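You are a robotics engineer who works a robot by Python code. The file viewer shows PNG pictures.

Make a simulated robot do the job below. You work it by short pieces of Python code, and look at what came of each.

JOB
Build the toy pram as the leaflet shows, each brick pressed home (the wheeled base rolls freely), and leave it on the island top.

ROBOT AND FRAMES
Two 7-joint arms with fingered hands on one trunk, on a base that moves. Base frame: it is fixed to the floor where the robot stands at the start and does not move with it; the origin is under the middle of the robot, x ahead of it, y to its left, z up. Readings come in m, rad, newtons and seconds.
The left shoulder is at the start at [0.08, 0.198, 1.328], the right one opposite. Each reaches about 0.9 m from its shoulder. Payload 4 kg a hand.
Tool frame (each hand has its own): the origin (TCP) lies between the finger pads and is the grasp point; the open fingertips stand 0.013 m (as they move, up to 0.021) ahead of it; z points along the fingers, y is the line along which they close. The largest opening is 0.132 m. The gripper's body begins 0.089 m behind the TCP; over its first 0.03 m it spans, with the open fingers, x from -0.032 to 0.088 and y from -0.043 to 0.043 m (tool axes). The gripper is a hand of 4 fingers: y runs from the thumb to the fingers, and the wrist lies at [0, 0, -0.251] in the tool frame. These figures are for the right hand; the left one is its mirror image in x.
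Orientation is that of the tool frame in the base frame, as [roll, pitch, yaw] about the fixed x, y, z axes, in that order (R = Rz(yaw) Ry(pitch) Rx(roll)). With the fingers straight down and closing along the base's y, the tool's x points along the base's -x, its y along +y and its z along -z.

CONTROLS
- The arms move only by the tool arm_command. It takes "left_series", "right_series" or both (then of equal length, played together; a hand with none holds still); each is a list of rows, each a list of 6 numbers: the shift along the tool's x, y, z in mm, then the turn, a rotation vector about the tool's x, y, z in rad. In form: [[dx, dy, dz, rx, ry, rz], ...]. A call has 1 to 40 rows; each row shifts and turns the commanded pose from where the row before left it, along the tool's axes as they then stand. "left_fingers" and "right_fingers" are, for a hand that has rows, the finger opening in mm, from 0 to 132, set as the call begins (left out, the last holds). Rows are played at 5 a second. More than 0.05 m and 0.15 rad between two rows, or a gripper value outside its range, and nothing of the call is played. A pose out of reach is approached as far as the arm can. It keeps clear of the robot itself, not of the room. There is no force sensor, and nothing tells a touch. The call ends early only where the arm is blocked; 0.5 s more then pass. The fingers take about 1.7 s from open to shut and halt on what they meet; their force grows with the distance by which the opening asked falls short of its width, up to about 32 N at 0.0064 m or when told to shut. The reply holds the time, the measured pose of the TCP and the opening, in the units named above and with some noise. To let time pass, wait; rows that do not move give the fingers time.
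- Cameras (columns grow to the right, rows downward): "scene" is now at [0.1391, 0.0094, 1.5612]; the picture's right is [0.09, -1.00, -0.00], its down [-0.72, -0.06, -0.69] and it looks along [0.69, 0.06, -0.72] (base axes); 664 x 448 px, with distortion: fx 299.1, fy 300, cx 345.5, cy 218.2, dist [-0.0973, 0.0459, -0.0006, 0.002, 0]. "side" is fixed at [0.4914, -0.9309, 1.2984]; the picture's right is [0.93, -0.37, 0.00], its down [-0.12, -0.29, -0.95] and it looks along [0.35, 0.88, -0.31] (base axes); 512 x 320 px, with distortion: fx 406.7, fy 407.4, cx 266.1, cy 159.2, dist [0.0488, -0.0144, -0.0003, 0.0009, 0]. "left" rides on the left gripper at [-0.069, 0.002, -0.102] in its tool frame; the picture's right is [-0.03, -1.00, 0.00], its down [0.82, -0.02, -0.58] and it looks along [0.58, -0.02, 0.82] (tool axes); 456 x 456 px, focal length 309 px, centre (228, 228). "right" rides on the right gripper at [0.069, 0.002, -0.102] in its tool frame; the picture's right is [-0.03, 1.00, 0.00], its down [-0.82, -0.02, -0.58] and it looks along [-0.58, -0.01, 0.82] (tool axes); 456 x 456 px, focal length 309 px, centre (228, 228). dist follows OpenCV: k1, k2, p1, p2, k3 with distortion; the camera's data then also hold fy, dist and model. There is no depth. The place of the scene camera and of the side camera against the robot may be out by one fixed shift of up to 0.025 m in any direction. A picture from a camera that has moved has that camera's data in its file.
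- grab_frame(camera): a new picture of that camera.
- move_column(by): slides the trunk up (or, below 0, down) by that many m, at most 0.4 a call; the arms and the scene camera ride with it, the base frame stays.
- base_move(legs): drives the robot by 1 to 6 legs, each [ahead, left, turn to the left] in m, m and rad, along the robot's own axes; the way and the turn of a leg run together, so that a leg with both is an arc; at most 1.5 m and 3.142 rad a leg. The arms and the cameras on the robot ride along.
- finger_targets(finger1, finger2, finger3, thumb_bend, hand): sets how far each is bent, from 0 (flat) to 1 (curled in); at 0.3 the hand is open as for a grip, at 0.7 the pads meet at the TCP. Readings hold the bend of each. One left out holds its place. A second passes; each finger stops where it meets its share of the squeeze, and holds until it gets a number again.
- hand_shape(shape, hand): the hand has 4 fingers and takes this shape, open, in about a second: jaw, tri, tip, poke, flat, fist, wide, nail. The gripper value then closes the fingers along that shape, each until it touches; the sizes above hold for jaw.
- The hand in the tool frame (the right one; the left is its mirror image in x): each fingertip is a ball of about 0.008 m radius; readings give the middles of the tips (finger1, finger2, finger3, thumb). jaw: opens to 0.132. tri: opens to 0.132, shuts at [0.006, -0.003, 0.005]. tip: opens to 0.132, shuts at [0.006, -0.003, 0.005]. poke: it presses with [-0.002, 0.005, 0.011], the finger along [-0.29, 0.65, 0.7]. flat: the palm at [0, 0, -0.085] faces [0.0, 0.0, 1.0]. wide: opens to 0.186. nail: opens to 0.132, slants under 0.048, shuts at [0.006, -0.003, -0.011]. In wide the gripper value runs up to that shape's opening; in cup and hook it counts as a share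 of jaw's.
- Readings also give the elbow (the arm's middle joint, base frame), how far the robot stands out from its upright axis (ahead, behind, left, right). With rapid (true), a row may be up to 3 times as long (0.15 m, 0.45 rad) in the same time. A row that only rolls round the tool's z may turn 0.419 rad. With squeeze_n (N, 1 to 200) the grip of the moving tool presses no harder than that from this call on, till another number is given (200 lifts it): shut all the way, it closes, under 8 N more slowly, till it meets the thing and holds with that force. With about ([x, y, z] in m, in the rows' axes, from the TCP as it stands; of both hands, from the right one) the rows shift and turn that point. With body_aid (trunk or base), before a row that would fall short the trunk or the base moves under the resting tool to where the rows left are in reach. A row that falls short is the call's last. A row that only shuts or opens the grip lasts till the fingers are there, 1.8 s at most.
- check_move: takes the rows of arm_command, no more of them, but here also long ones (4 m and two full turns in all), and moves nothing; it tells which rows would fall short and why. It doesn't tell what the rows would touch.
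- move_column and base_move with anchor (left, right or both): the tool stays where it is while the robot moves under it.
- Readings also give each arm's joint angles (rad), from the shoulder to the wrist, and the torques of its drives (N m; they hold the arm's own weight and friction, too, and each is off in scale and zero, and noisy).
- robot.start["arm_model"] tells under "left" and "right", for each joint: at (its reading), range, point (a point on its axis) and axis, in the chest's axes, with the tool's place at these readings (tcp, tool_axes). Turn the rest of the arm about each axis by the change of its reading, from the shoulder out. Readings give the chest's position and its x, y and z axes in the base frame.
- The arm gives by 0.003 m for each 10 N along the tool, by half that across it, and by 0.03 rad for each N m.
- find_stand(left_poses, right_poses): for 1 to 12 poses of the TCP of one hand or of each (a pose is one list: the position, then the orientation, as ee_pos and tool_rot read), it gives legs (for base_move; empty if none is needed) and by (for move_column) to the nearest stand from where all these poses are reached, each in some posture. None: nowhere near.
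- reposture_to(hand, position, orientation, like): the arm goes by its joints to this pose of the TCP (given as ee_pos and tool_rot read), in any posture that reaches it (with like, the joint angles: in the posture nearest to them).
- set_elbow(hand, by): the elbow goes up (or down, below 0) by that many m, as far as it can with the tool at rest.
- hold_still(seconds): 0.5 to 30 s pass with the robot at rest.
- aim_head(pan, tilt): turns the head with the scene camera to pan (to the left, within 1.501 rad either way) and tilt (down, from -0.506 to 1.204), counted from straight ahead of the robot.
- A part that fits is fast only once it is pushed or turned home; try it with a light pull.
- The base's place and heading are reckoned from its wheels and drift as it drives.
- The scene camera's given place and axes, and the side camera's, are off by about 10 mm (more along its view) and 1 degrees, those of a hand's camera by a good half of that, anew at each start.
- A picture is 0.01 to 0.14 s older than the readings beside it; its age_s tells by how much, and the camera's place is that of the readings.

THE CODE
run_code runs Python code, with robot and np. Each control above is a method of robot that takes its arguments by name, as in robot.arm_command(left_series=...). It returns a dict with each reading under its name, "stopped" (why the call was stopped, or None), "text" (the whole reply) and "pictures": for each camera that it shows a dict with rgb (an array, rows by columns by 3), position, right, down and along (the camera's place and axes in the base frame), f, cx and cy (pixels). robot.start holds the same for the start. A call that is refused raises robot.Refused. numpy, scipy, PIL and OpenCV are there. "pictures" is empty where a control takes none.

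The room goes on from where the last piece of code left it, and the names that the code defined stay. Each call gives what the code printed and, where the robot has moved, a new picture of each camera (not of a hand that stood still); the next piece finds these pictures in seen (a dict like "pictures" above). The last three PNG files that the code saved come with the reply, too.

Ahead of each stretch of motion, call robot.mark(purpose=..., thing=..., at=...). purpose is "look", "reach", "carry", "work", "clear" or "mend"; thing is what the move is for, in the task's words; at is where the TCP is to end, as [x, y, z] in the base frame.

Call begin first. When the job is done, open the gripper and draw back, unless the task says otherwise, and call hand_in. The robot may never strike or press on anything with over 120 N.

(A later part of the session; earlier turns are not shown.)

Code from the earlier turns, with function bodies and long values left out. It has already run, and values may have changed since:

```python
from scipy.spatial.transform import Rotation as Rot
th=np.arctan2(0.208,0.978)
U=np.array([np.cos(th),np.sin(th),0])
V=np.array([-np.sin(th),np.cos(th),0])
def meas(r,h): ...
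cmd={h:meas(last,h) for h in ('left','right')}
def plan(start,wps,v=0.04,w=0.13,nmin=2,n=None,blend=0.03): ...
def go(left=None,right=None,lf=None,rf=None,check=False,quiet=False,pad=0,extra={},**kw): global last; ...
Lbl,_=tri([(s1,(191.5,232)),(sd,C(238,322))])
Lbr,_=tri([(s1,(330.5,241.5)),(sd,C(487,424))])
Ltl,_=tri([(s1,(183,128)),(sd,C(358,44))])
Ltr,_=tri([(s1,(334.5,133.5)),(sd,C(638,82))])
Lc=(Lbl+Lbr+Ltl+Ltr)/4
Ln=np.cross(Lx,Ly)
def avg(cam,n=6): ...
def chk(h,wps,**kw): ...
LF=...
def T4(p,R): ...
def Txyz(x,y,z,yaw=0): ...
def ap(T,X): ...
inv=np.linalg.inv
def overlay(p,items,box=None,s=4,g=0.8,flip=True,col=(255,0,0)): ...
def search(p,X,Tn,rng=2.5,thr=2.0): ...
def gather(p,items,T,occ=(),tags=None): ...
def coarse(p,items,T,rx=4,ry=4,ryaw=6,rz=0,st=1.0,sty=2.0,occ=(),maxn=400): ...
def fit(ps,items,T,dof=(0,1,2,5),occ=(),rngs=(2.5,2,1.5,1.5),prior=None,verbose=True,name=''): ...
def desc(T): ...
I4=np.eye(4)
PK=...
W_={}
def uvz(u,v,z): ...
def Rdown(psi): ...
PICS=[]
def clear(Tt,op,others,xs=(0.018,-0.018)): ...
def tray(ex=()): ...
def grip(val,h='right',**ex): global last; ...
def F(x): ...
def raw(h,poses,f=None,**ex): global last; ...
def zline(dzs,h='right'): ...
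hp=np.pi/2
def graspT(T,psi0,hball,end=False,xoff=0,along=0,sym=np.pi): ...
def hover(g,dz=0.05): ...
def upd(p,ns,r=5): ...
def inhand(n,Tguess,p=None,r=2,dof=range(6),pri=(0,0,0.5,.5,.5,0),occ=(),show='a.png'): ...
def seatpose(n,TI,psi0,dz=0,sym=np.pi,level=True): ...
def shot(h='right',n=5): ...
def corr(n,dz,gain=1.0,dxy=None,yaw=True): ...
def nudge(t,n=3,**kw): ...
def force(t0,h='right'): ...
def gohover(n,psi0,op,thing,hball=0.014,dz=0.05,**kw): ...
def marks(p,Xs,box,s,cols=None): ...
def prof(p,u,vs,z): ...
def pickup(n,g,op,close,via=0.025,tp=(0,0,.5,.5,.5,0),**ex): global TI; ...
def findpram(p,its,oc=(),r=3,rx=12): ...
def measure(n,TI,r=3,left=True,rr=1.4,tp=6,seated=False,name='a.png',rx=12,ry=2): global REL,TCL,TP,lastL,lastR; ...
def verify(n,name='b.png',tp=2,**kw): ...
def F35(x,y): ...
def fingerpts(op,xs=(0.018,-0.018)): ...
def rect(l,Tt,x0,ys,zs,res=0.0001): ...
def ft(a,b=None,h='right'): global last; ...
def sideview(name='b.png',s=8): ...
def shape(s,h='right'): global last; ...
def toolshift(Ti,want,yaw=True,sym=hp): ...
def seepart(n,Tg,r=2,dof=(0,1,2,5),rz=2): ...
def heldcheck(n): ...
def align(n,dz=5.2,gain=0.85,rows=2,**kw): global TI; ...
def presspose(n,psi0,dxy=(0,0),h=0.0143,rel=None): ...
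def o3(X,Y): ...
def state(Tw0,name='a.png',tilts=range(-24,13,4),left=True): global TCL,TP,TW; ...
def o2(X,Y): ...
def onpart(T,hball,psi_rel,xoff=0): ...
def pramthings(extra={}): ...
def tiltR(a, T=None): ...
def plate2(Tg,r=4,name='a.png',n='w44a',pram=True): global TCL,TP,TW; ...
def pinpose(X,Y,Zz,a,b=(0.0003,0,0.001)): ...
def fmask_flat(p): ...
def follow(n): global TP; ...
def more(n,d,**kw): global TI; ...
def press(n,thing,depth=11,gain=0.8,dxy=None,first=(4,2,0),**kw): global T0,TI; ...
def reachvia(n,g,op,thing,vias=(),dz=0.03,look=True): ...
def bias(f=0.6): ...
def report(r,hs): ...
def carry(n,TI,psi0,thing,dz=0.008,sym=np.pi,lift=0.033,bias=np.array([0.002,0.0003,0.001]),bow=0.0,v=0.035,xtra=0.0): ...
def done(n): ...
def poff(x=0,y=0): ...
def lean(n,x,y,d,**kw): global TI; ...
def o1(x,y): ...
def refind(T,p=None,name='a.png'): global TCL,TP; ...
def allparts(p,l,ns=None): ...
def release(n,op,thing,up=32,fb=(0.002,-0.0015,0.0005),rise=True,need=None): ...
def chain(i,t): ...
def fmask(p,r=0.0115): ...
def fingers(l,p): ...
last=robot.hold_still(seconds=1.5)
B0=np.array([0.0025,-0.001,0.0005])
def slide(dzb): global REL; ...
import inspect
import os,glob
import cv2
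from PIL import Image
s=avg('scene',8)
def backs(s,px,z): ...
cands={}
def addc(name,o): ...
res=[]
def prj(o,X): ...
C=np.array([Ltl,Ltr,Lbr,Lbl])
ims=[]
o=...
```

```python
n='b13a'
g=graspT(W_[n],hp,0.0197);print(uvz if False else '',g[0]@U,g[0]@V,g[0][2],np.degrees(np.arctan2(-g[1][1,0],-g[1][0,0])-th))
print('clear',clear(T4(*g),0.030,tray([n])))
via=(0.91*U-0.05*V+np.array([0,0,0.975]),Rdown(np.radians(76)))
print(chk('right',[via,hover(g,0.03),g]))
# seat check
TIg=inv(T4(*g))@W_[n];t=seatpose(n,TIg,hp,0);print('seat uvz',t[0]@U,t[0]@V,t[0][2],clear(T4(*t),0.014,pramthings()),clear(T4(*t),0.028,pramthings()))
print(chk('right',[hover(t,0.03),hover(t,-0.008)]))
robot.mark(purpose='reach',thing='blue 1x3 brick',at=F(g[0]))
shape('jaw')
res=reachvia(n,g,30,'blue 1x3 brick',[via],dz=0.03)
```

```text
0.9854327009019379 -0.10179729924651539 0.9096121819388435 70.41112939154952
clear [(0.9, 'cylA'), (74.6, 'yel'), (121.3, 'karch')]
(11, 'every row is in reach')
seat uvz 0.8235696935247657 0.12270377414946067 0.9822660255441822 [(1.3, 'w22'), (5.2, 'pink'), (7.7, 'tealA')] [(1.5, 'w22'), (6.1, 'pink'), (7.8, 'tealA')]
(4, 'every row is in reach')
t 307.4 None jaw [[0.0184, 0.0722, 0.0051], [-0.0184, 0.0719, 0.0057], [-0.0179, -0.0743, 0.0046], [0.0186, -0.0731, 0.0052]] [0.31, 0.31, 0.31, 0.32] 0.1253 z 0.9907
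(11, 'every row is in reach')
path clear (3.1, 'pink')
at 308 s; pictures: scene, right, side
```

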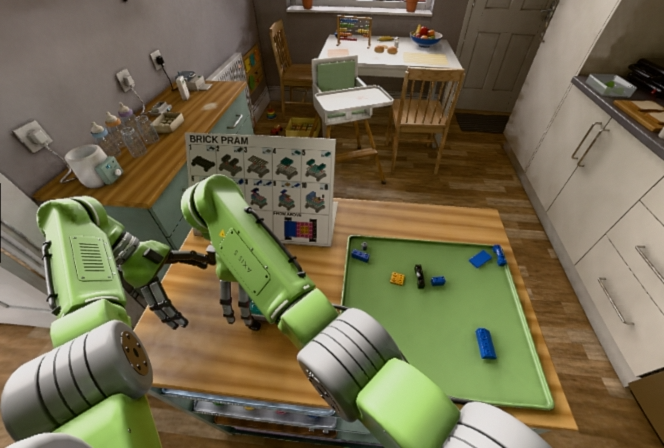

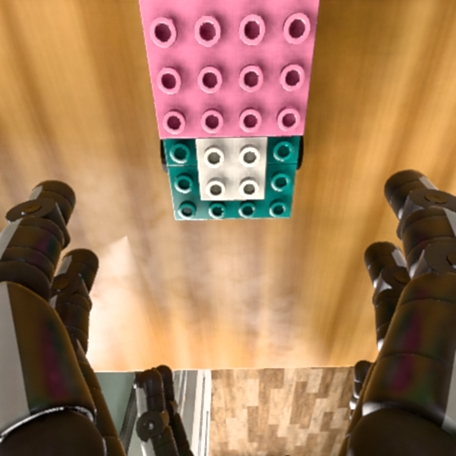

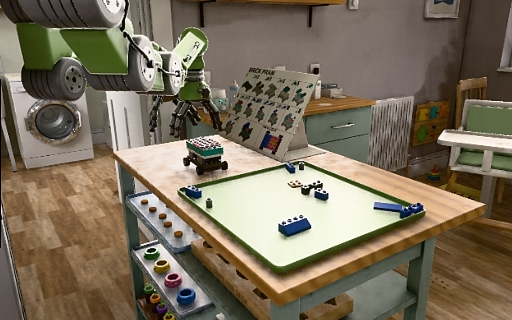

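```python
via=(0.905*U-0.04*V+np.array([0,0,0.998]),Rdown(np.radians(76)))
res=reachvia(n,g,28,'blue 1x3 brick',[via],dz=0.028)
if res:
    p,T=res;upd(p,['cylA'],r=4)
    Image.fromarray(p['rgb'].astype(np.uint8)).resize((912,912),Image.BICUBIC).save('b.png')
```

```text
(11, 'every row is in reach')
path clear (10.5, 'w22')
t 310.2 stopped None chest z 1.3368
right uvz [ 0.984 -0.101  0.94 ] err mm [-1.8  0.6  1.9] rot err [-0.007 -0.006  0.003] open 0.0285 q [-0.379, 0.949, 0.12, 0.625, 2.426, 2.087, -0.007]
b13a xyz [984.1 105.8 886.9] rpy [  0.    0.  -97.6] n 198 rms 0.36 found 0.97
 was xyz [985.1 105.4 884.9] rpy [  0.    0.  -97.6]
numpy/_core/fromnumeric.py:3860: RuntimeWarning: Mean of empty slice.
  return _methods._mean(a, axis=axis, dtype=dtype,
numpy/_core/_methods.py:144: RuntimeWarning: invalid value encountered in scalar divide
  ret = ret.dtype.type(ret / rcount)
cylA xyz [1023.8  108.1  884.9] rpy [  0.    0.  -72.7] n 0 rms nan found nan
   was xyz [1021.8  104.3  884.9] rpy [  0.    0.  -72.7]
at 310 s; pictures: scene, right, side, a.png, b.png
```

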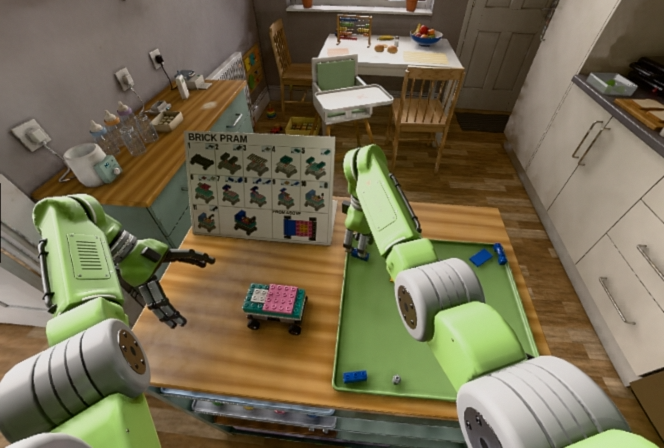

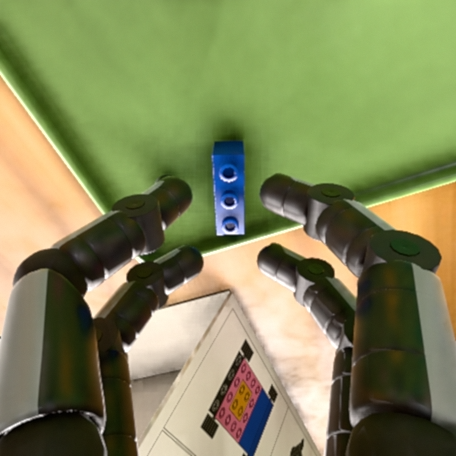

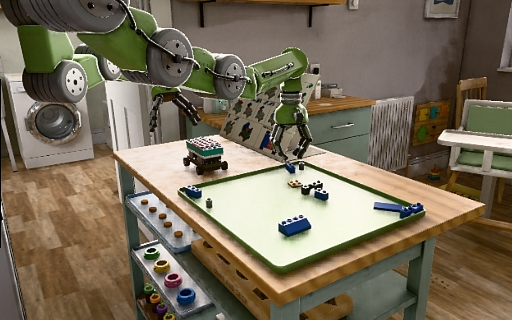

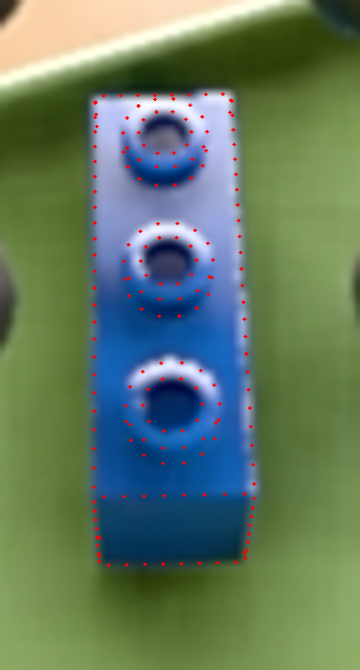

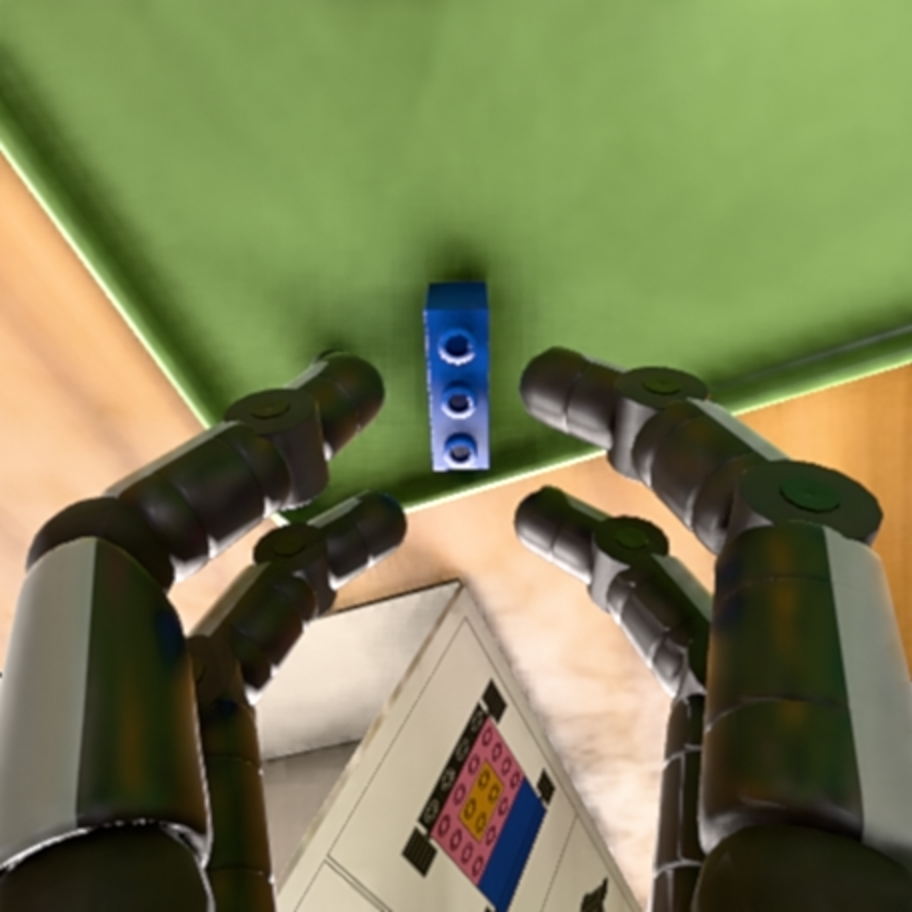

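```python
W_['cylA'][:3,3]=[1.0218,0.1043,0.8849]
T1=T.copy();T1[2,3]=0.8856;T1=fit(p,[(PK[n],I4)],T1,dof=(0,1,5),name=n);W_[n]=T1
g=graspT(T1,hp,0.0192);g=(g[0]+bias(0.6),g[1]);print(clear(T4(*g),0.025,tray([n])))
go(right=[g],rf=24,v=0.018,extra=dict(squeeze_n=200))
p,T,Ti=seepart(n,T1);print('h',Ti[2,3]*1000-np.array(last['right_fingertips'])[:,2]*1000,last['right_fingertips'])
overlay(p,[(PK[n],T),('cyl',W_['cylA'])],s=4).save('a.png')
```

```text
b13a xyz [984.2 106.5 885.6] rpy [  0.    0.  -97.6] n 192 rms 0.39 found 0.97
[(1.8, 'cylA'), (74.9, 'yel'), (121.9, 'karch')]
t 311.8 stopped None chest z 1.3368
right uvz [ 0.985 -0.1    0.91 ] err mm [-0.9  1.1  0.5] rot err [-0.007 -0.006  0.003] open 0.0252 q [-0.38, 0.993, 0.033, 0.579, 2.498, 1.953, 0.068]
b13a xyz [984.7 106.4 885.2] rpy [  0.    0.  -97.6] n 191 rms 0.31 found 0.96
  in tool xyz [ 0.6 -0.3 24.5] rpy [179.6  -0.3   0.2] 0.0252
h [19.999 19.499 19.799 19.499] [[0.0191, 0.0196, 0.0045], [-0.0184, 0.0193, 0.005], [-0.0177, -0.0195, 0.0047], [0.0183, -0.0201, 0.005]]
at 312 s; pictures: scene, right, side, a.png
```

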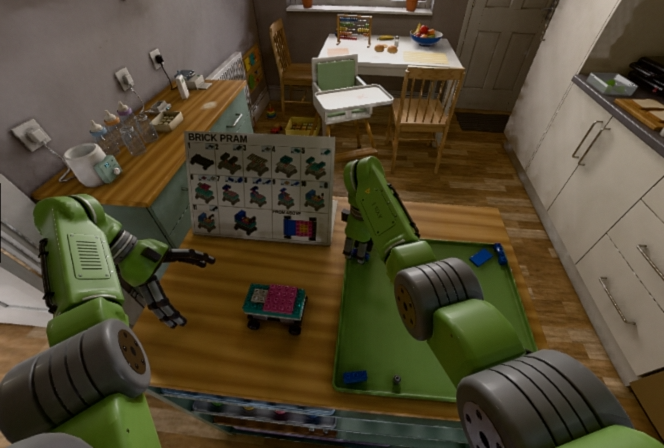

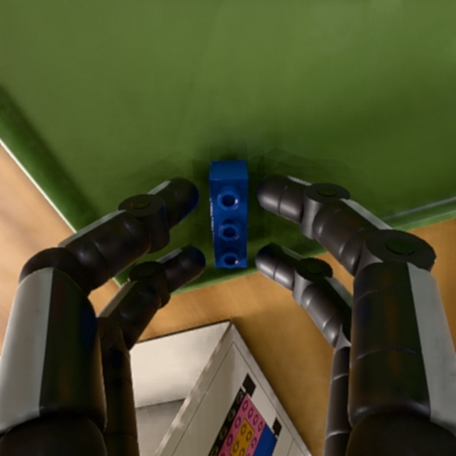

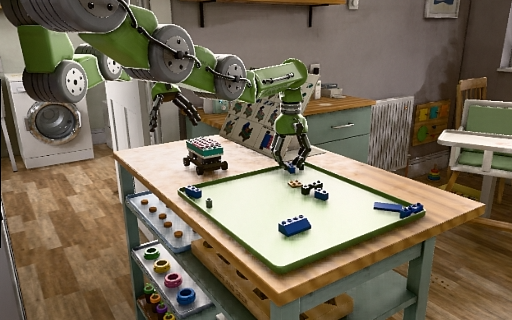

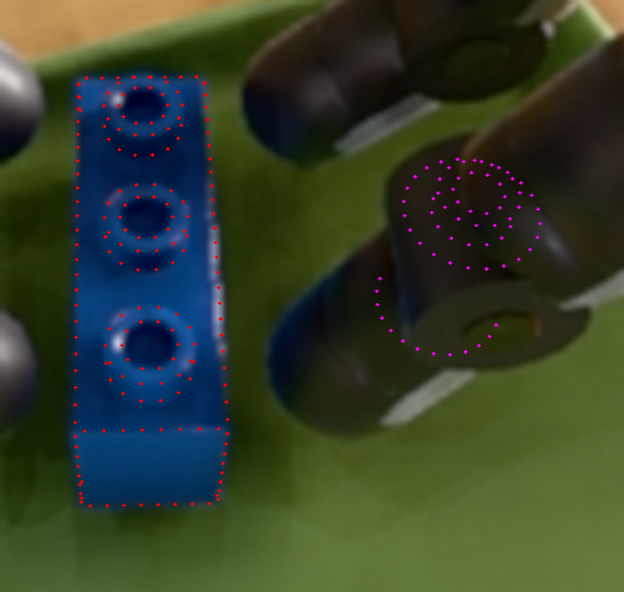

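```python
grip(0);p,TI=inhand(n,T,pri=(0,0,.5,.5,.5,0));print('h',TI[2,3]*1000-np.array(last['right_fingertips'])[:,2]*1000)
```

```text
t 312.9 stopped None chest z 1.3368
right uvz [ 0.985 -0.101  0.91 ] err mm [-0.3 -0.   0.9] rot err [-0.008 -0.007  0.005] open 0.0121 q [-0.38, 0.995, 0.031, 0.578, 2.498, 1.953, 0.068]
[[0.0178, 0.0125, 0.0045], [-0.0181, 0.0116, 0.0036], [-0.0179, -0.0121, 0.004], [0.0178, -0.0122, 0.0046]] [0.68, 0.68, 0.68, 0.66]
held b13a xyz [985.1 105.2 885.6] rpy [ -1.6   0.  -96.8] n 138 rms 0.32 found 0.95
  in tool xyz [ 0.7 -0.1 24.5] rpy [177.9  -0.4  -0.5]
h [19.962 20.862 20.462 19.862]
at 313 s; pictures: scene, right, side, a.png
```

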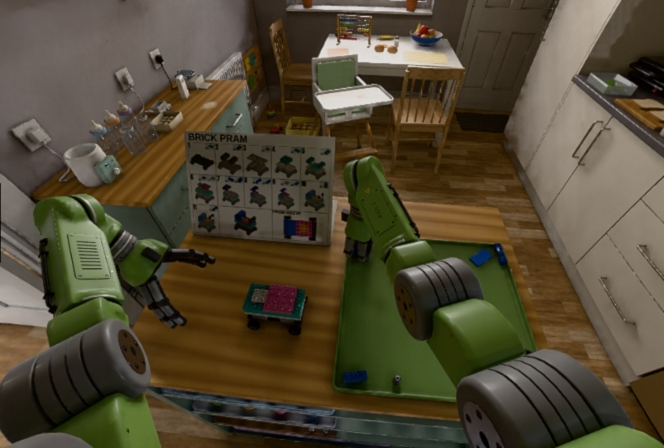

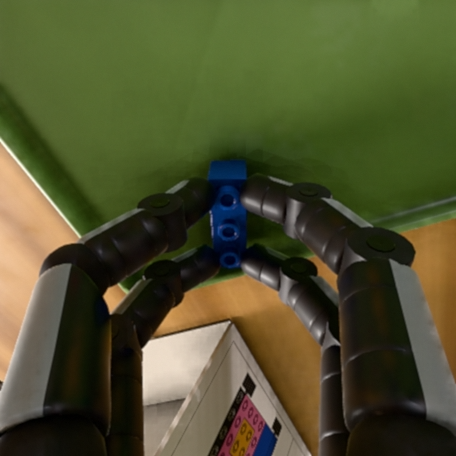

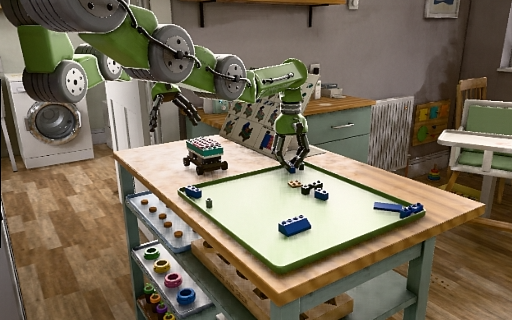

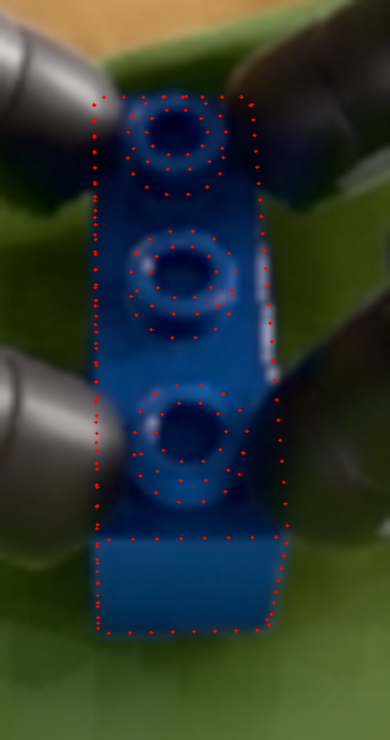

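```python
robot.mark(purpose='carry',thing='blue 1x3 brick',at=F(seatpose(n,TI,hp)[0]))
raw('right',plan(cmd['right'],zline([22]),v=0.014));print(last['right_fingertips'])
p,TI=inhand(n,T4(*meas(last,'right'))@TI,pri=(0,0,.3,.3,.3,0));print('h',TI[2,3]*1000-np.array(last['right_fingertips'])[:,2]*1000)
```

```text
t 314.1 stopped None chest z 1.3368
right uvz [ 0.983 -0.099  0.932] err mm [-2.6  1.3  0.9] rot err [-0.004  0.001  0.008] open 0.0114 q [-0.38, 0.958, 0.101, 0.614, 2.445, 2.059, 0.009]
   torq [1.09, 14.05, 16.22, 5.05, -0.32, 0.2, -0.1]
[[0.0174, 0.0078, 0.0043], [-0.0173, 0.0088, 0.0025], [-0.0179, -0.01, 0.0041], [0.0181, -0.0043, 0.0009]]
held b13a xyz [983.7 104.1 906.3] rpy [ -1.6  -1.9 -96.4] n 93 rms 0.44 found 0.79
  in tool xyz [ 3.  -1.5 25.8] rpy [178.4   1.7  -0.7]
h [21.521 23.321 21.721 24.921]
at 314 s; pictures: scene, right, side, a.png
```

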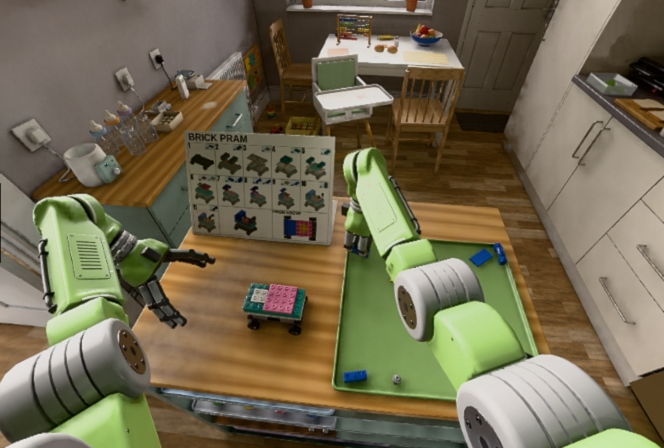

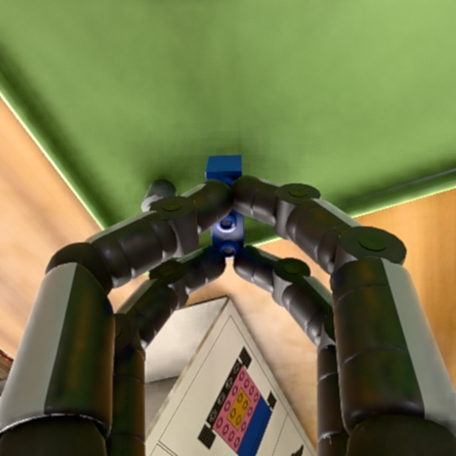

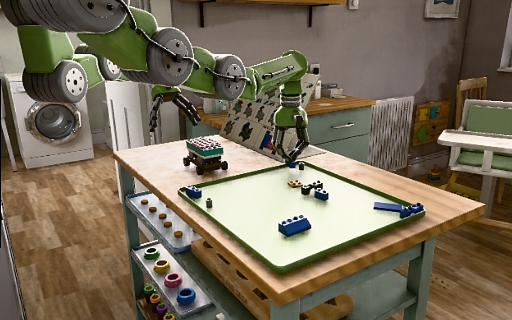

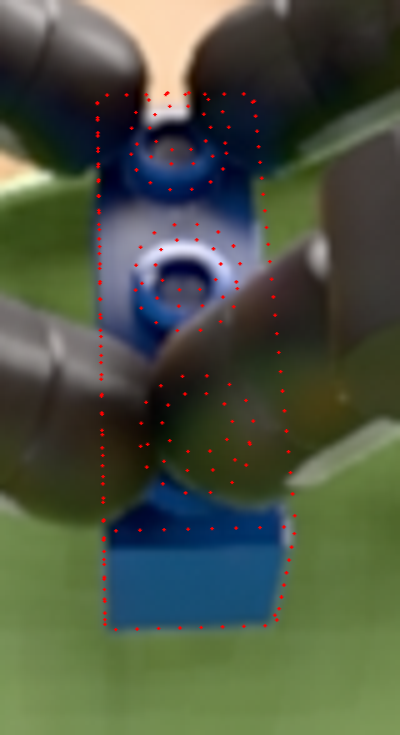

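```python
p=shot();fmask(p,0.009);k=[(PK[n],I4)]
best=[]
for dz in (0,3,6,10,14,18,22):
  for pit in (0,8,16,25):
    Tg=p['tool']@Txyz(0,0,dz*1e-3)@Ti@T4([0,0,0],Rot.from_euler('y',np.radians(pit)).as_matrix())
    try:
        Tf=fit(p,k,coarse(p,k,Tg,3,2,0,1,1,1),verbose=False,prior=(0,0,0,.1,.1,0));X,Tn=gather(p,k,Tf,());q,nn,w=search(p,ap(Tf,X),Tn@Tf[:3,:3].T,1.0);best.append(((w>0).mean(),len(X),Tf))
    except Exception as e: pass
best.sort(key=lambda x:-x[0])
for b_ in best[:5]: print(round(b_[0],2),b_[1],desc(b_[2]),'|',desc(inv(p['tool'])@b_[2]))
overlay(p,[(PK[n],best[0][2])],s=6).save('a.png')
sd_=avg('side',8);Image.fromarray(sd_['rgb'][130:190,260:330].astype(np.uint8)).resize((980,840),Image.BICUBIC).save('b.png')
print(robot.grab_frame(camera='right')['right_fingertips'])
```

```text
0.91 79 xyz [984.1 105.7 902.4] rpy [ -0.4   0.1 -96.6] | xyz [ 1.4 -1.7 29.7] rpy [179.6  -0.3  -0.6]
0.91 79 xyz [984.1 105.7 902.4] rpy [ -0.4   0.1 -96.6] | xyz [ 1.4 -1.7 29.7] rpy [179.6  -0.3  -0.6]
0.91 79 xyz [984.1 105.7 902.4] rpy [ -0.4   0.1 -96.6] | xyz [ 1.4 -1.7 29.7] rpy [179.6  -0.3  -0.6]
0.79 80 xyz [984.3 107.3 898.2] rpy [ -0.4   0.1 -96.6] | xyz [-0.2 -1.8 33.9] rpy [179.6  -0.3  -0.5]
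0.7 80 xyz [984.2 106.9 902.6] rpy [ -0.3   8.1 -96.6] | xyz [ 0.2 -1.7 29.5] rpy [179.7  -8.3  -0.5]
Traceback (most recent call last):
  File "code179", line 13, in <module>
    print(robot.grab_frame(camera='right')['right_fingertips'])
          ~~~~~~~~~~~~~~~~~~~~~~~~~~~~~~~~^^^^^^^^^^^^^^^^^^^^
KeyError: 'right_fingertips'
at 314 s; pictures: a.png, b.png
```

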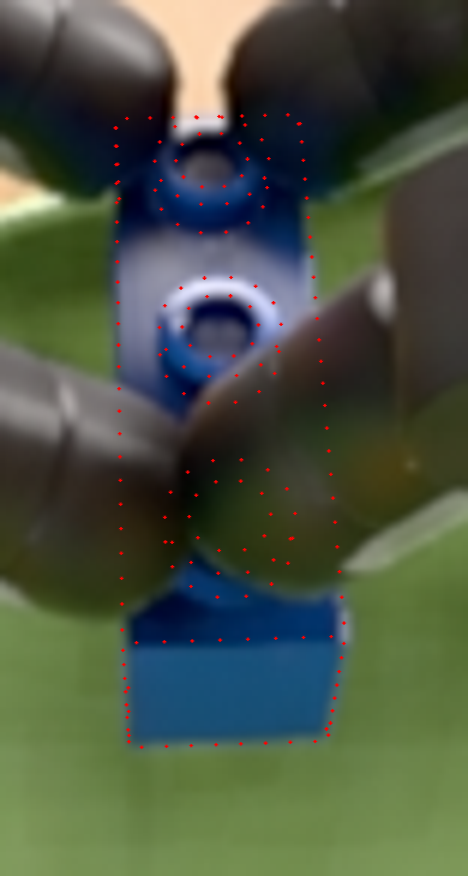

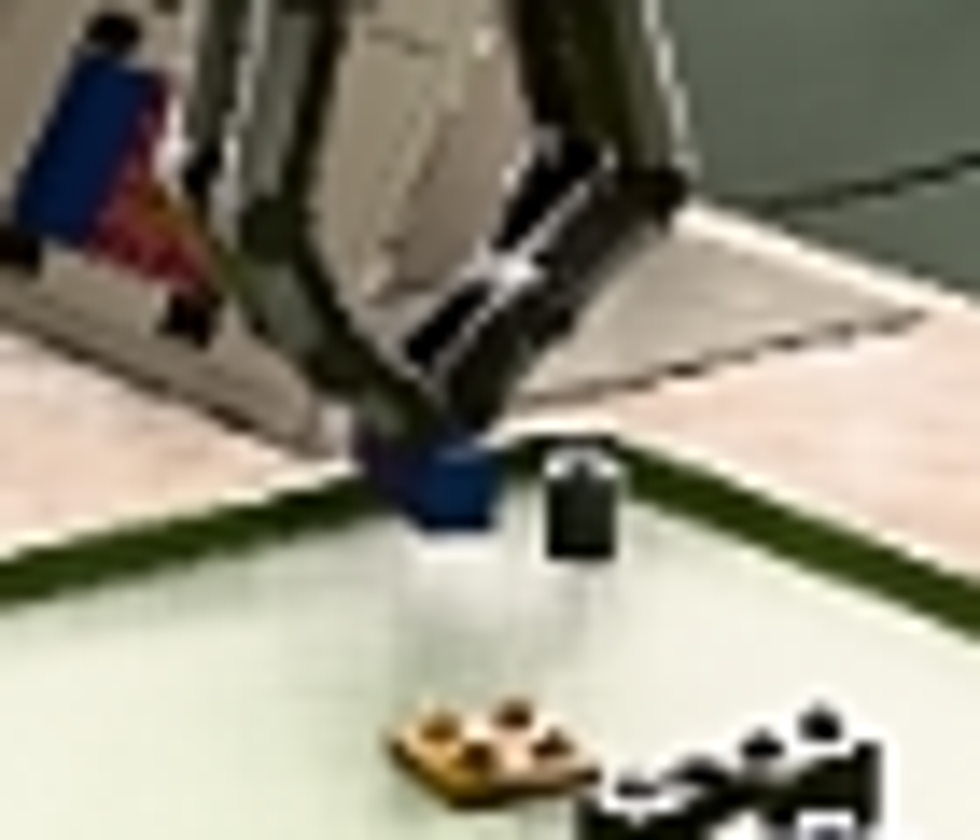

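```python
robot.mark(purpose='mend',thing='blue 1x3 brick',at=F(meas(last,'right')[0]-[0,0,0.018]))
raw('right',plan(cmd['right'],zline([-17.3]),v=0.016));print(last['right_fingertips'])
raw('right',zline([0,0.5,1]),f=22);print(last['right_fingertips'])
p,T,Ti=seepart(n,T1,r=3);overlay(p,[(PK[n],T)],s=5).save('a.png')
```

```text
t 315.1 stopped None chest z 1.3291
right uvz [ 0.985 -0.099  0.916] err mm [-1.   2.5  2.1] rot err [-0.004  0.001  0.008] open 0.0114 q [-0.38, 0.99, 0.049, 0.604, 2.47, 2.016, 0.033]
   torq [0.71, 12.98, 15.17, 5.09, -0.14, 0.13, -0.08]
[[0.0174, 0.0078, 0.0043], [-0.0173, 0.0088, 0.0025], [-0.0179, -0.01, 0.0041], [0.0181, -0.0043, 0.0009]]
t 316.8 stopped None chest z 1.3291
right uvz [ 0.985 -0.098  0.915] err mm [-1.1  2.8  0.6] rot err [-0.004  0.001  0.008] open 0.0216 q [-0.38, 0.988, 0.051, 0.607, 2.47, 2.018, 0.031]
   torq [0.77, 14.11, 16.05, 5.12, -0.27, 0.2, -0.05]
[[0.0169, 0.0183, 0.0054], [-0.0185, 0.0183, 0.0048], [-0.0184, -0.0175, 0.0046], [0.0187, -0.0192, 0.0057]]
b13a xyz [984.4 106.7 885.1] rpy [  0.   0. -95.] n 195 rms 0.36 found 0.95
  in tool xyz [ 2.  -0.6 30.5] rpy [-180.    -0.2   -2.1] 0.0216
at 317 s; pictures: scene, right, side, a.png
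```

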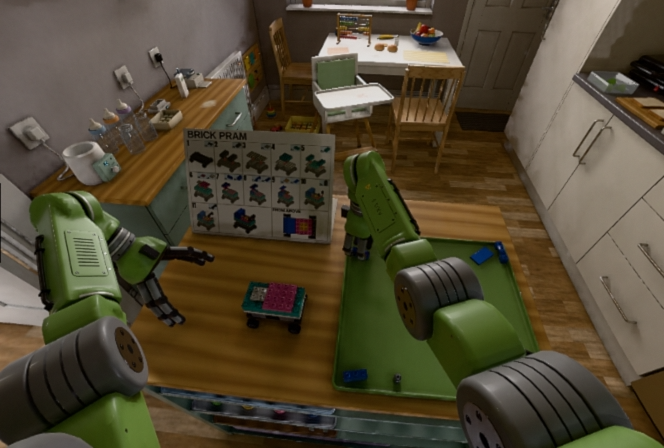

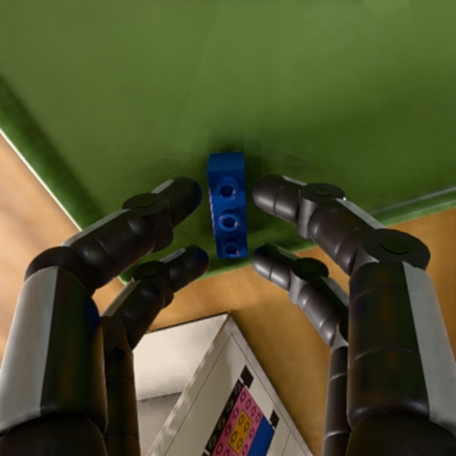

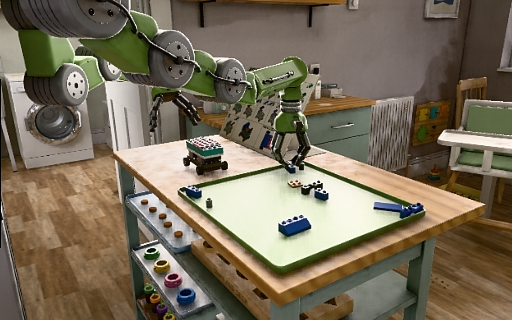

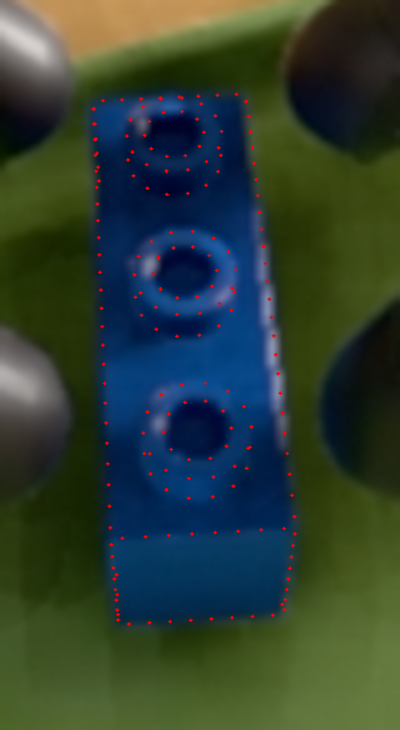

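```python
W_[n]=T
def ngrasp(T,top,psi0,**kw): return graspT(T,psi0,top-0.0032-0.005,**kw)
g=ngrasp(T,0.0192,hp);g=(g[0]+bias(0.6),g[1]);print(g[0])
raw('right',plan(cmd['right'],[(np.r_[g[0][:2],0.925],g[1])],n=2))
shape('nail')
robot.mark(purpose='reach',thing='blue 1x3 brick',at=F(g[0]))
p0=cmd['right']
raw('right',[(p0[0]-[0,0,0.0004*i],p0[1]) for i in range(1,7)]+plan((p0[0]-[0,0,0.0024],p0[1]),[g],n=4),f=16);print(last['right_fingertips'])
p,T,Ti=seepart(n,T,r=2);overlay(p,[(PK[n],T)],s=5).save('a.png');print('tip over top',Ti[2,3]*1000-19.2-np.array(last['right_fingertips'])[:,2]*1000)
```

```text
[0.985 0.105 0.901]
t 317.7 stopped None chest z 1.3291
right uvz [ 0.984 -0.1    0.925] err mm [-1.6  2.2  0.4] rot err [-0.005 -0.     0.002] open 0.0217 q [-0.38, 0.965, 0.091, 0.625, 2.438, 2.07, -0.04]
   torq [0.51, 13.75, 15.46, 4.98, -0.19, 0.08, -0.03]
t 318.6 None nail [[0.0185, 0.0736, 0.0051], [-0.0184, 0.0734, 0.0057], [-0.0184, -0.0732, 0.0067], [0.0185, -0.0738, 0.0053]] [0.3, 0.31, 0.3, 0.32] 0.1269 z 0.9252
t 323.2 stopped None chest z 1.3291
right uvz [ 0.983 -0.099  0.902] err mm [-2.9  2.3  0.9] rot err [-0.007  0.002  0.002] open 0.0158 q [-0.38, 1.002, 0.019, 0.583, 2.499, 1.957, 0.023]
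   torq [0.54, 13.58, 16.77, 5.52, -0.39, 0.26, -0.08]
[[0.0177, 0.0163, -0.0109], [-0.0174, 0.0158, -0.011], [-0.0181, -0.0163, -0.0106], [0.0188, -0.0162, -0.0117]]
b13a xyz [983.  106.  886.1] rpy [  0.    0.  -94.9] n 183 rms 0.37 found 0.94
  in tool xyz [ 1.2 -0.9 15.8] rpy [-179.9   -0.4    0.1] 0.0158
tip over top [7.454 7.554 7.154 8.254]
at 323 s; pictures: scene, right, side, a.png
```

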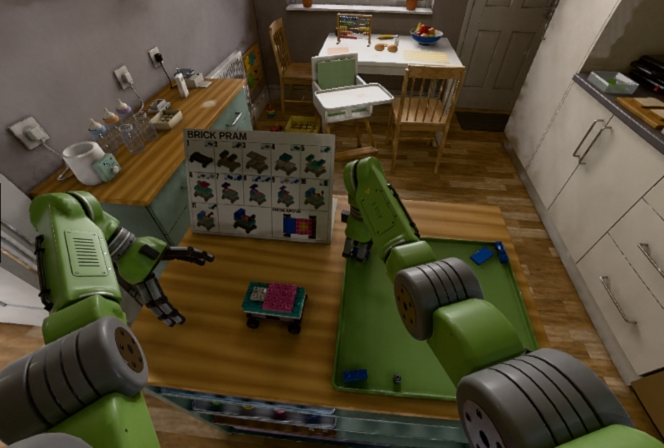

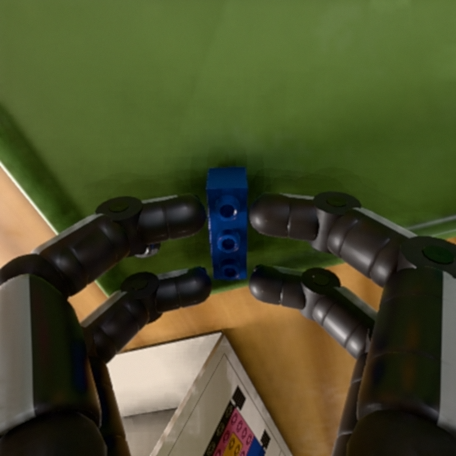

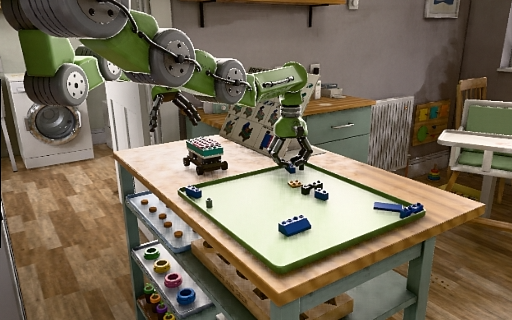

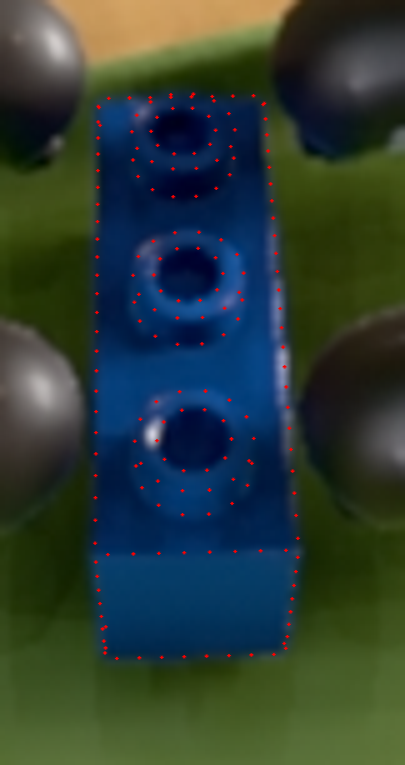

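```python
grip(0,squeeze_n=6);p,TI=inhand(n,T,pri=(0,0,.5,.5,.5,0),show='b.png')
tp_=np.array(last['right_fingertips'])*1000
if (tp_[0,1]-tp_[3,1])>16 and (tp_[1,1]-tp_[2,1])>16:
    robot.mark(purpose='carry',thing='blue 1x3 brick',at=F(seatpose(n,TI,hp)[0]))
    raw('right',plan(cmd['right'],zline([20]),v=0.012));print(last['right_fingertips'])
    p,TI=inhand(n,T4(*meas(last,'right'))@TI,pri=(0,0,.3,.3,.3,0))
```

```text
t 324.4 stopped None chest z 1.3291
right uvz [ 0.983 -0.099  0.902] err mm [-2.8  2.1  1.3] rot err [-0.007  0.     0.002] open 0.0057 q [-0.38, 1.0, 0.019, 0.583, 2.498, 1.958, 0.023]
[[0.0174, 0.0097, -0.0109], [-0.0177, 0.0087, -0.0109], [-0.0188, -0.011, -0.0108], [0.0186, -0.0112, -0.0116]] [0.74, 0.74, 0.73, 0.59]
held b13a xyz [983.5 105.4 886.9] rpy [ -0.5   0.2 -95.7] n 120 rms 0.30 found 0.91
  in tool xyz [ 1.6 -1.4 15.3] rpy [179.5  -0.6   0.8]
t 325.7 stopped None chest z 1.3286
right uvz [ 0.984 -0.1    0.921] err mm [-2.2  1.7  0.3] rot err [-0.007  0.     0.002] open 0.005 q [-0.38, 0.974, 0.077, 0.614, 2.45, 2.047, -0.026]
   torq [1.19, 13.89, 16.48, 5.34, -0.39, 0.26, -0.13]
[[0.0179, 0.0091, -0.0107], [-0.0177, 0.0087, -0.0109], [-0.0188, -0.011, -0.0108], [0.019, -0.0114, -0.0112]]
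held b13a xyz [984.1 105.1 905.5] rpy [ -0.6   1.  -95.2] n 119 rms 0.24 found 0.91
  in tool xyz [ 1.4 -1.4 15.8] rpy [179.4  -1.4   0.3]
at 326 s; pictures: scene, right, side, b.png, a.png
```

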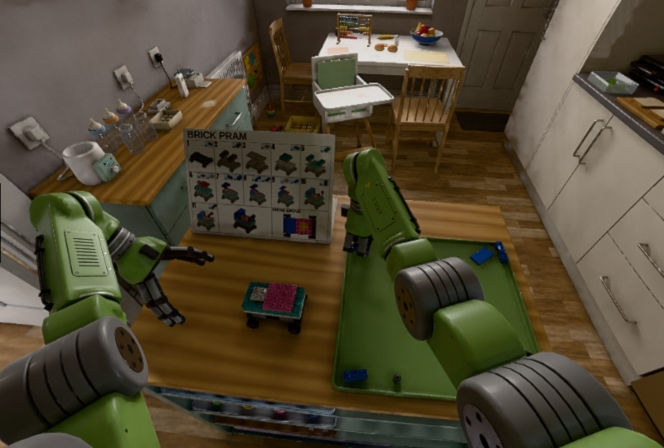

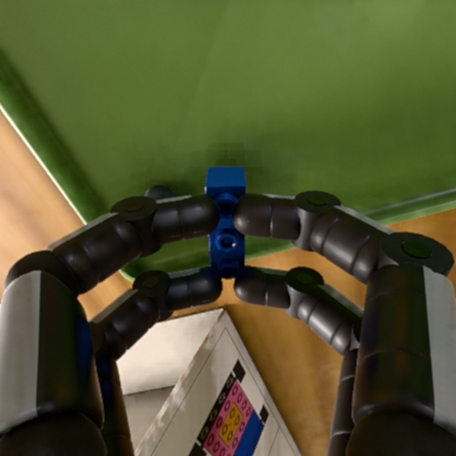

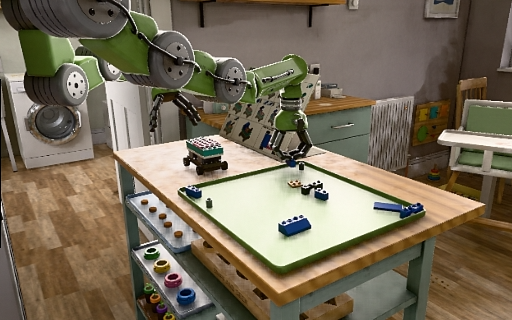

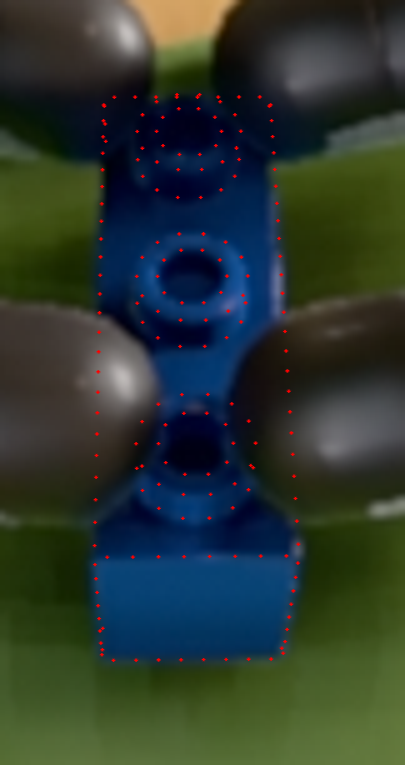

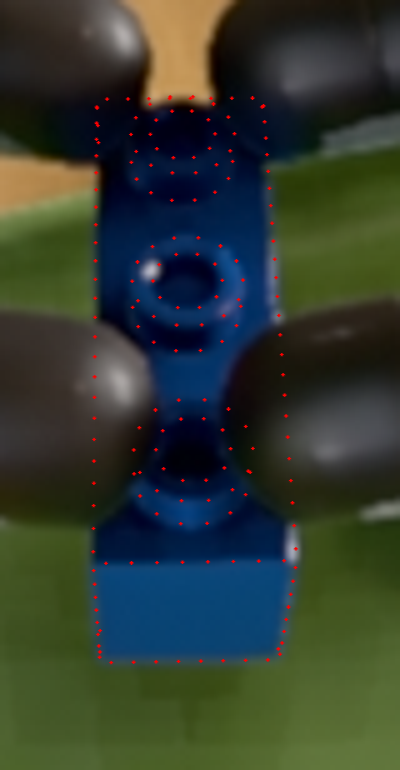

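```python
pa=p
last=robot.hold_still(seconds=1.5);print(last['right_fingertips'])
p,TI=inhand(n,T4(*meas(last,'right'))@TI,pri=(0,0,.3,.1,.1,0))
ims=[np.clip((q['rgb'][150:300,190:265]/255)**0.6*255,0,255).astype(np.uint8) for q in (PICS[-4],PICS[-3],pa,p)]
Image.fromarray(np.hstack(ims)).resize((1800,900),Image.BICUBIC).save('b.png')
```

```text
[[0.0179, 0.0091, -0.0107], [-0.0177, 0.0087, -0.0109], [-0.0188, -0.011, -0.0108], [0.019, -0.0114, -0.0112]]
held b13a xyz [984.1 104.9 905.5] rpy [ -0.6   1.1 -95.2] n 119 rms 0.26 found 0.92
  in tool xyz [ 1.4 -1.4 15.7] rpy [179.3  -1.5   0.3]
at 327 s; pictures: scene, side, a.png, b.png
```

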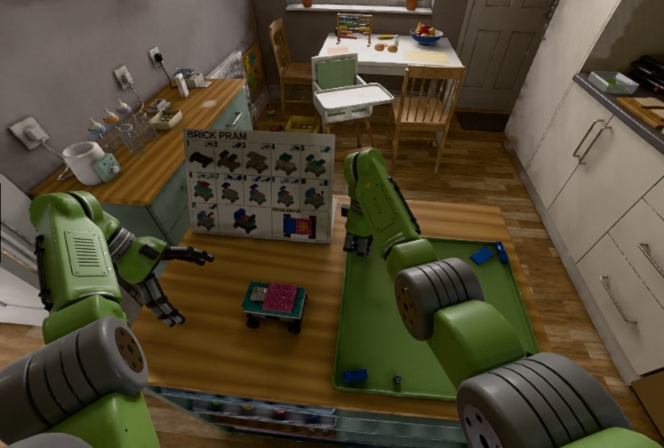

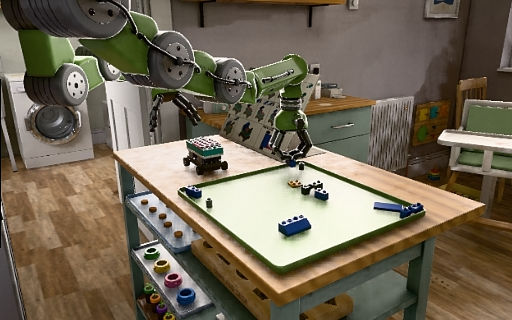

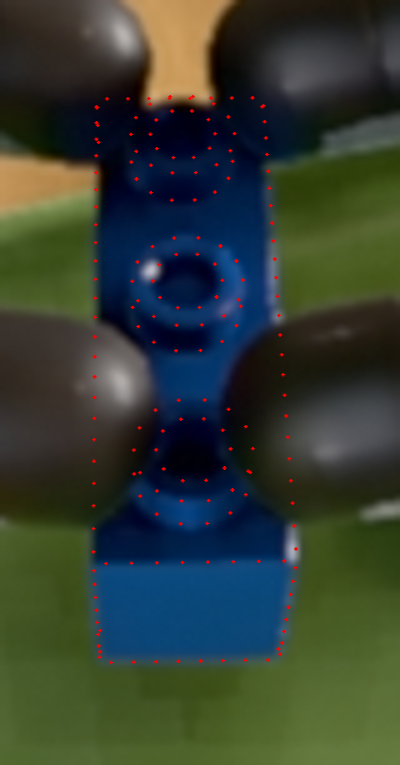

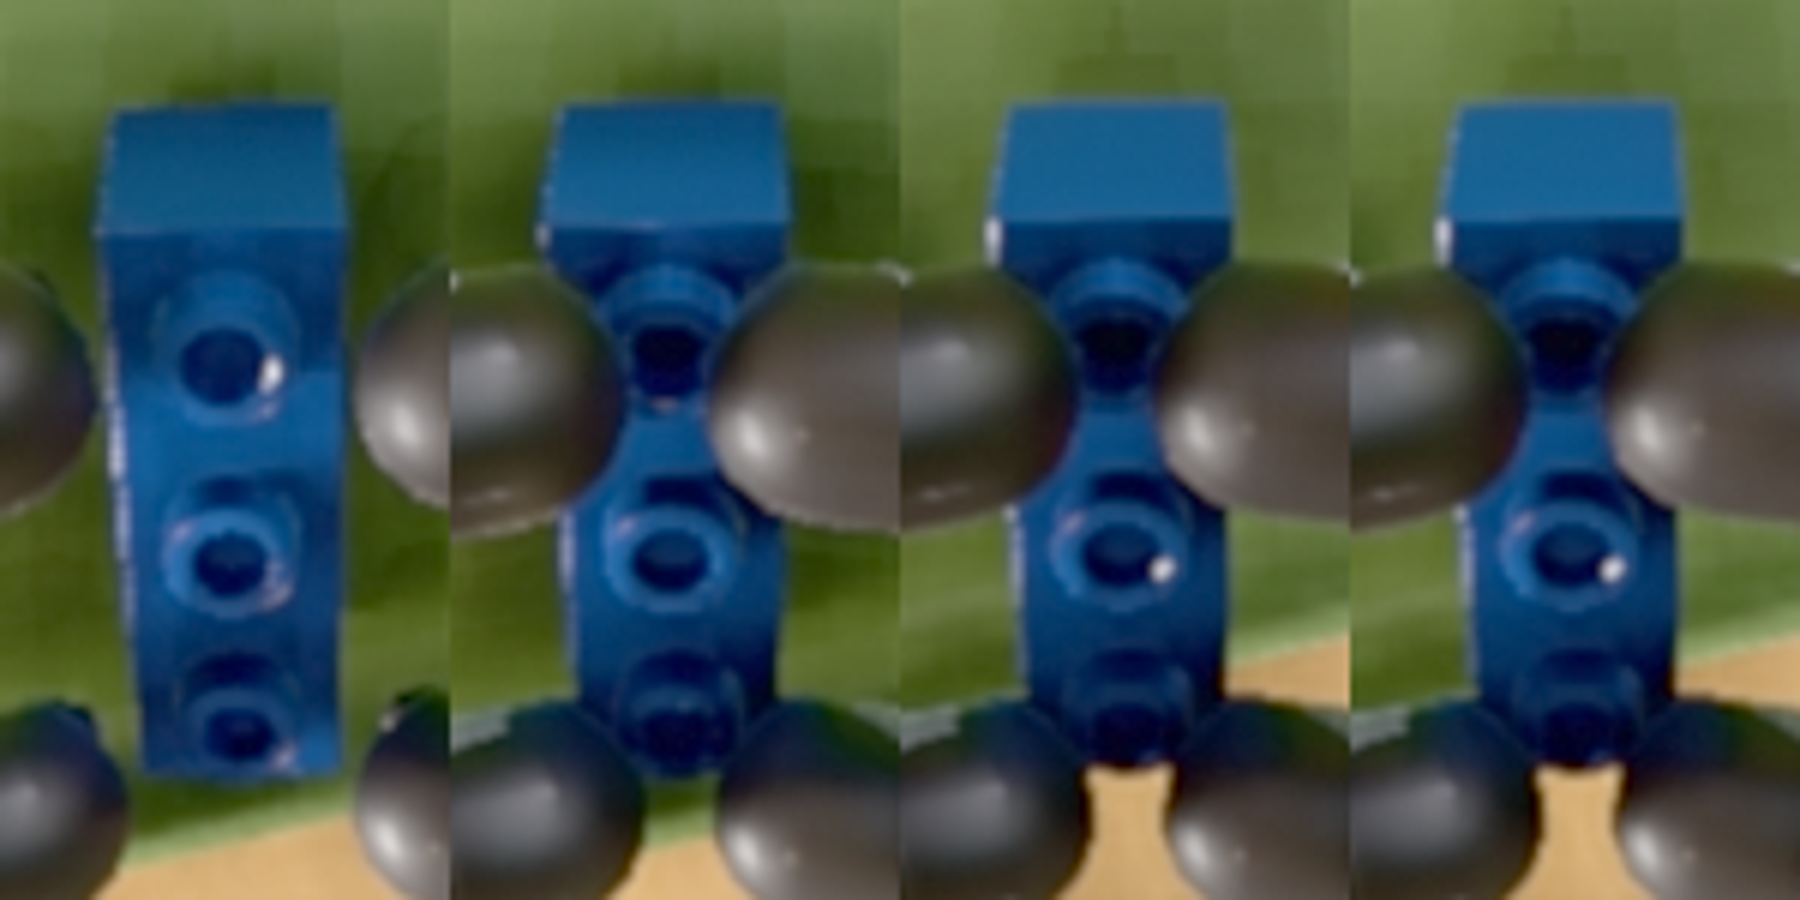

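```python
print(B0)
if carry(n,TI,hp,'blue 1x3 brick',dz=0.009,lift=0.012,bias=poff(-1,1),bow=-0.02):
    print(last['right_fingertips']);TI=measure(n,TI,tp=1,rx=5)
```

```text
[ 0.003 -0.001  0.001]
t 330.0 stopped None chest z 1.3289
right uvz [0.823 0.125 0.985] err mm [-3.1  0.3  1.9] rot err [ 0.002 -0.003  0.004] open 0.0049 q [-0.84, 0.897, 0.241, 0.716, 2.267, 2.347, -0.044]
[[0.0179, 0.0091, -0.0107], [-0.0177, 0.0087, -0.0109], [-0.0188, -0.011, -0.0108], [0.019, -0.0114, -0.0112]]
R only: dXYZ [-0.86  3.01 11.02] rot [-0.41  1.71  0.47]
   joint n [720, 114, 1063, 82] found [0.96, 0.93, 0.95, 0.91] rms 0.31
JOINT: dXYZ [-1.49  3.01  9.98] rot [-0.4   1.57  0.35] | in tool xyz [ 0.7 -1.4 16.7] rpy [179.4  -1.5   0.3] | pram xyz [761.6 246.7 913.2] rpy [  0.    0.  -78.9]
at 330 s; pictures: scene, right, side, a.png
```

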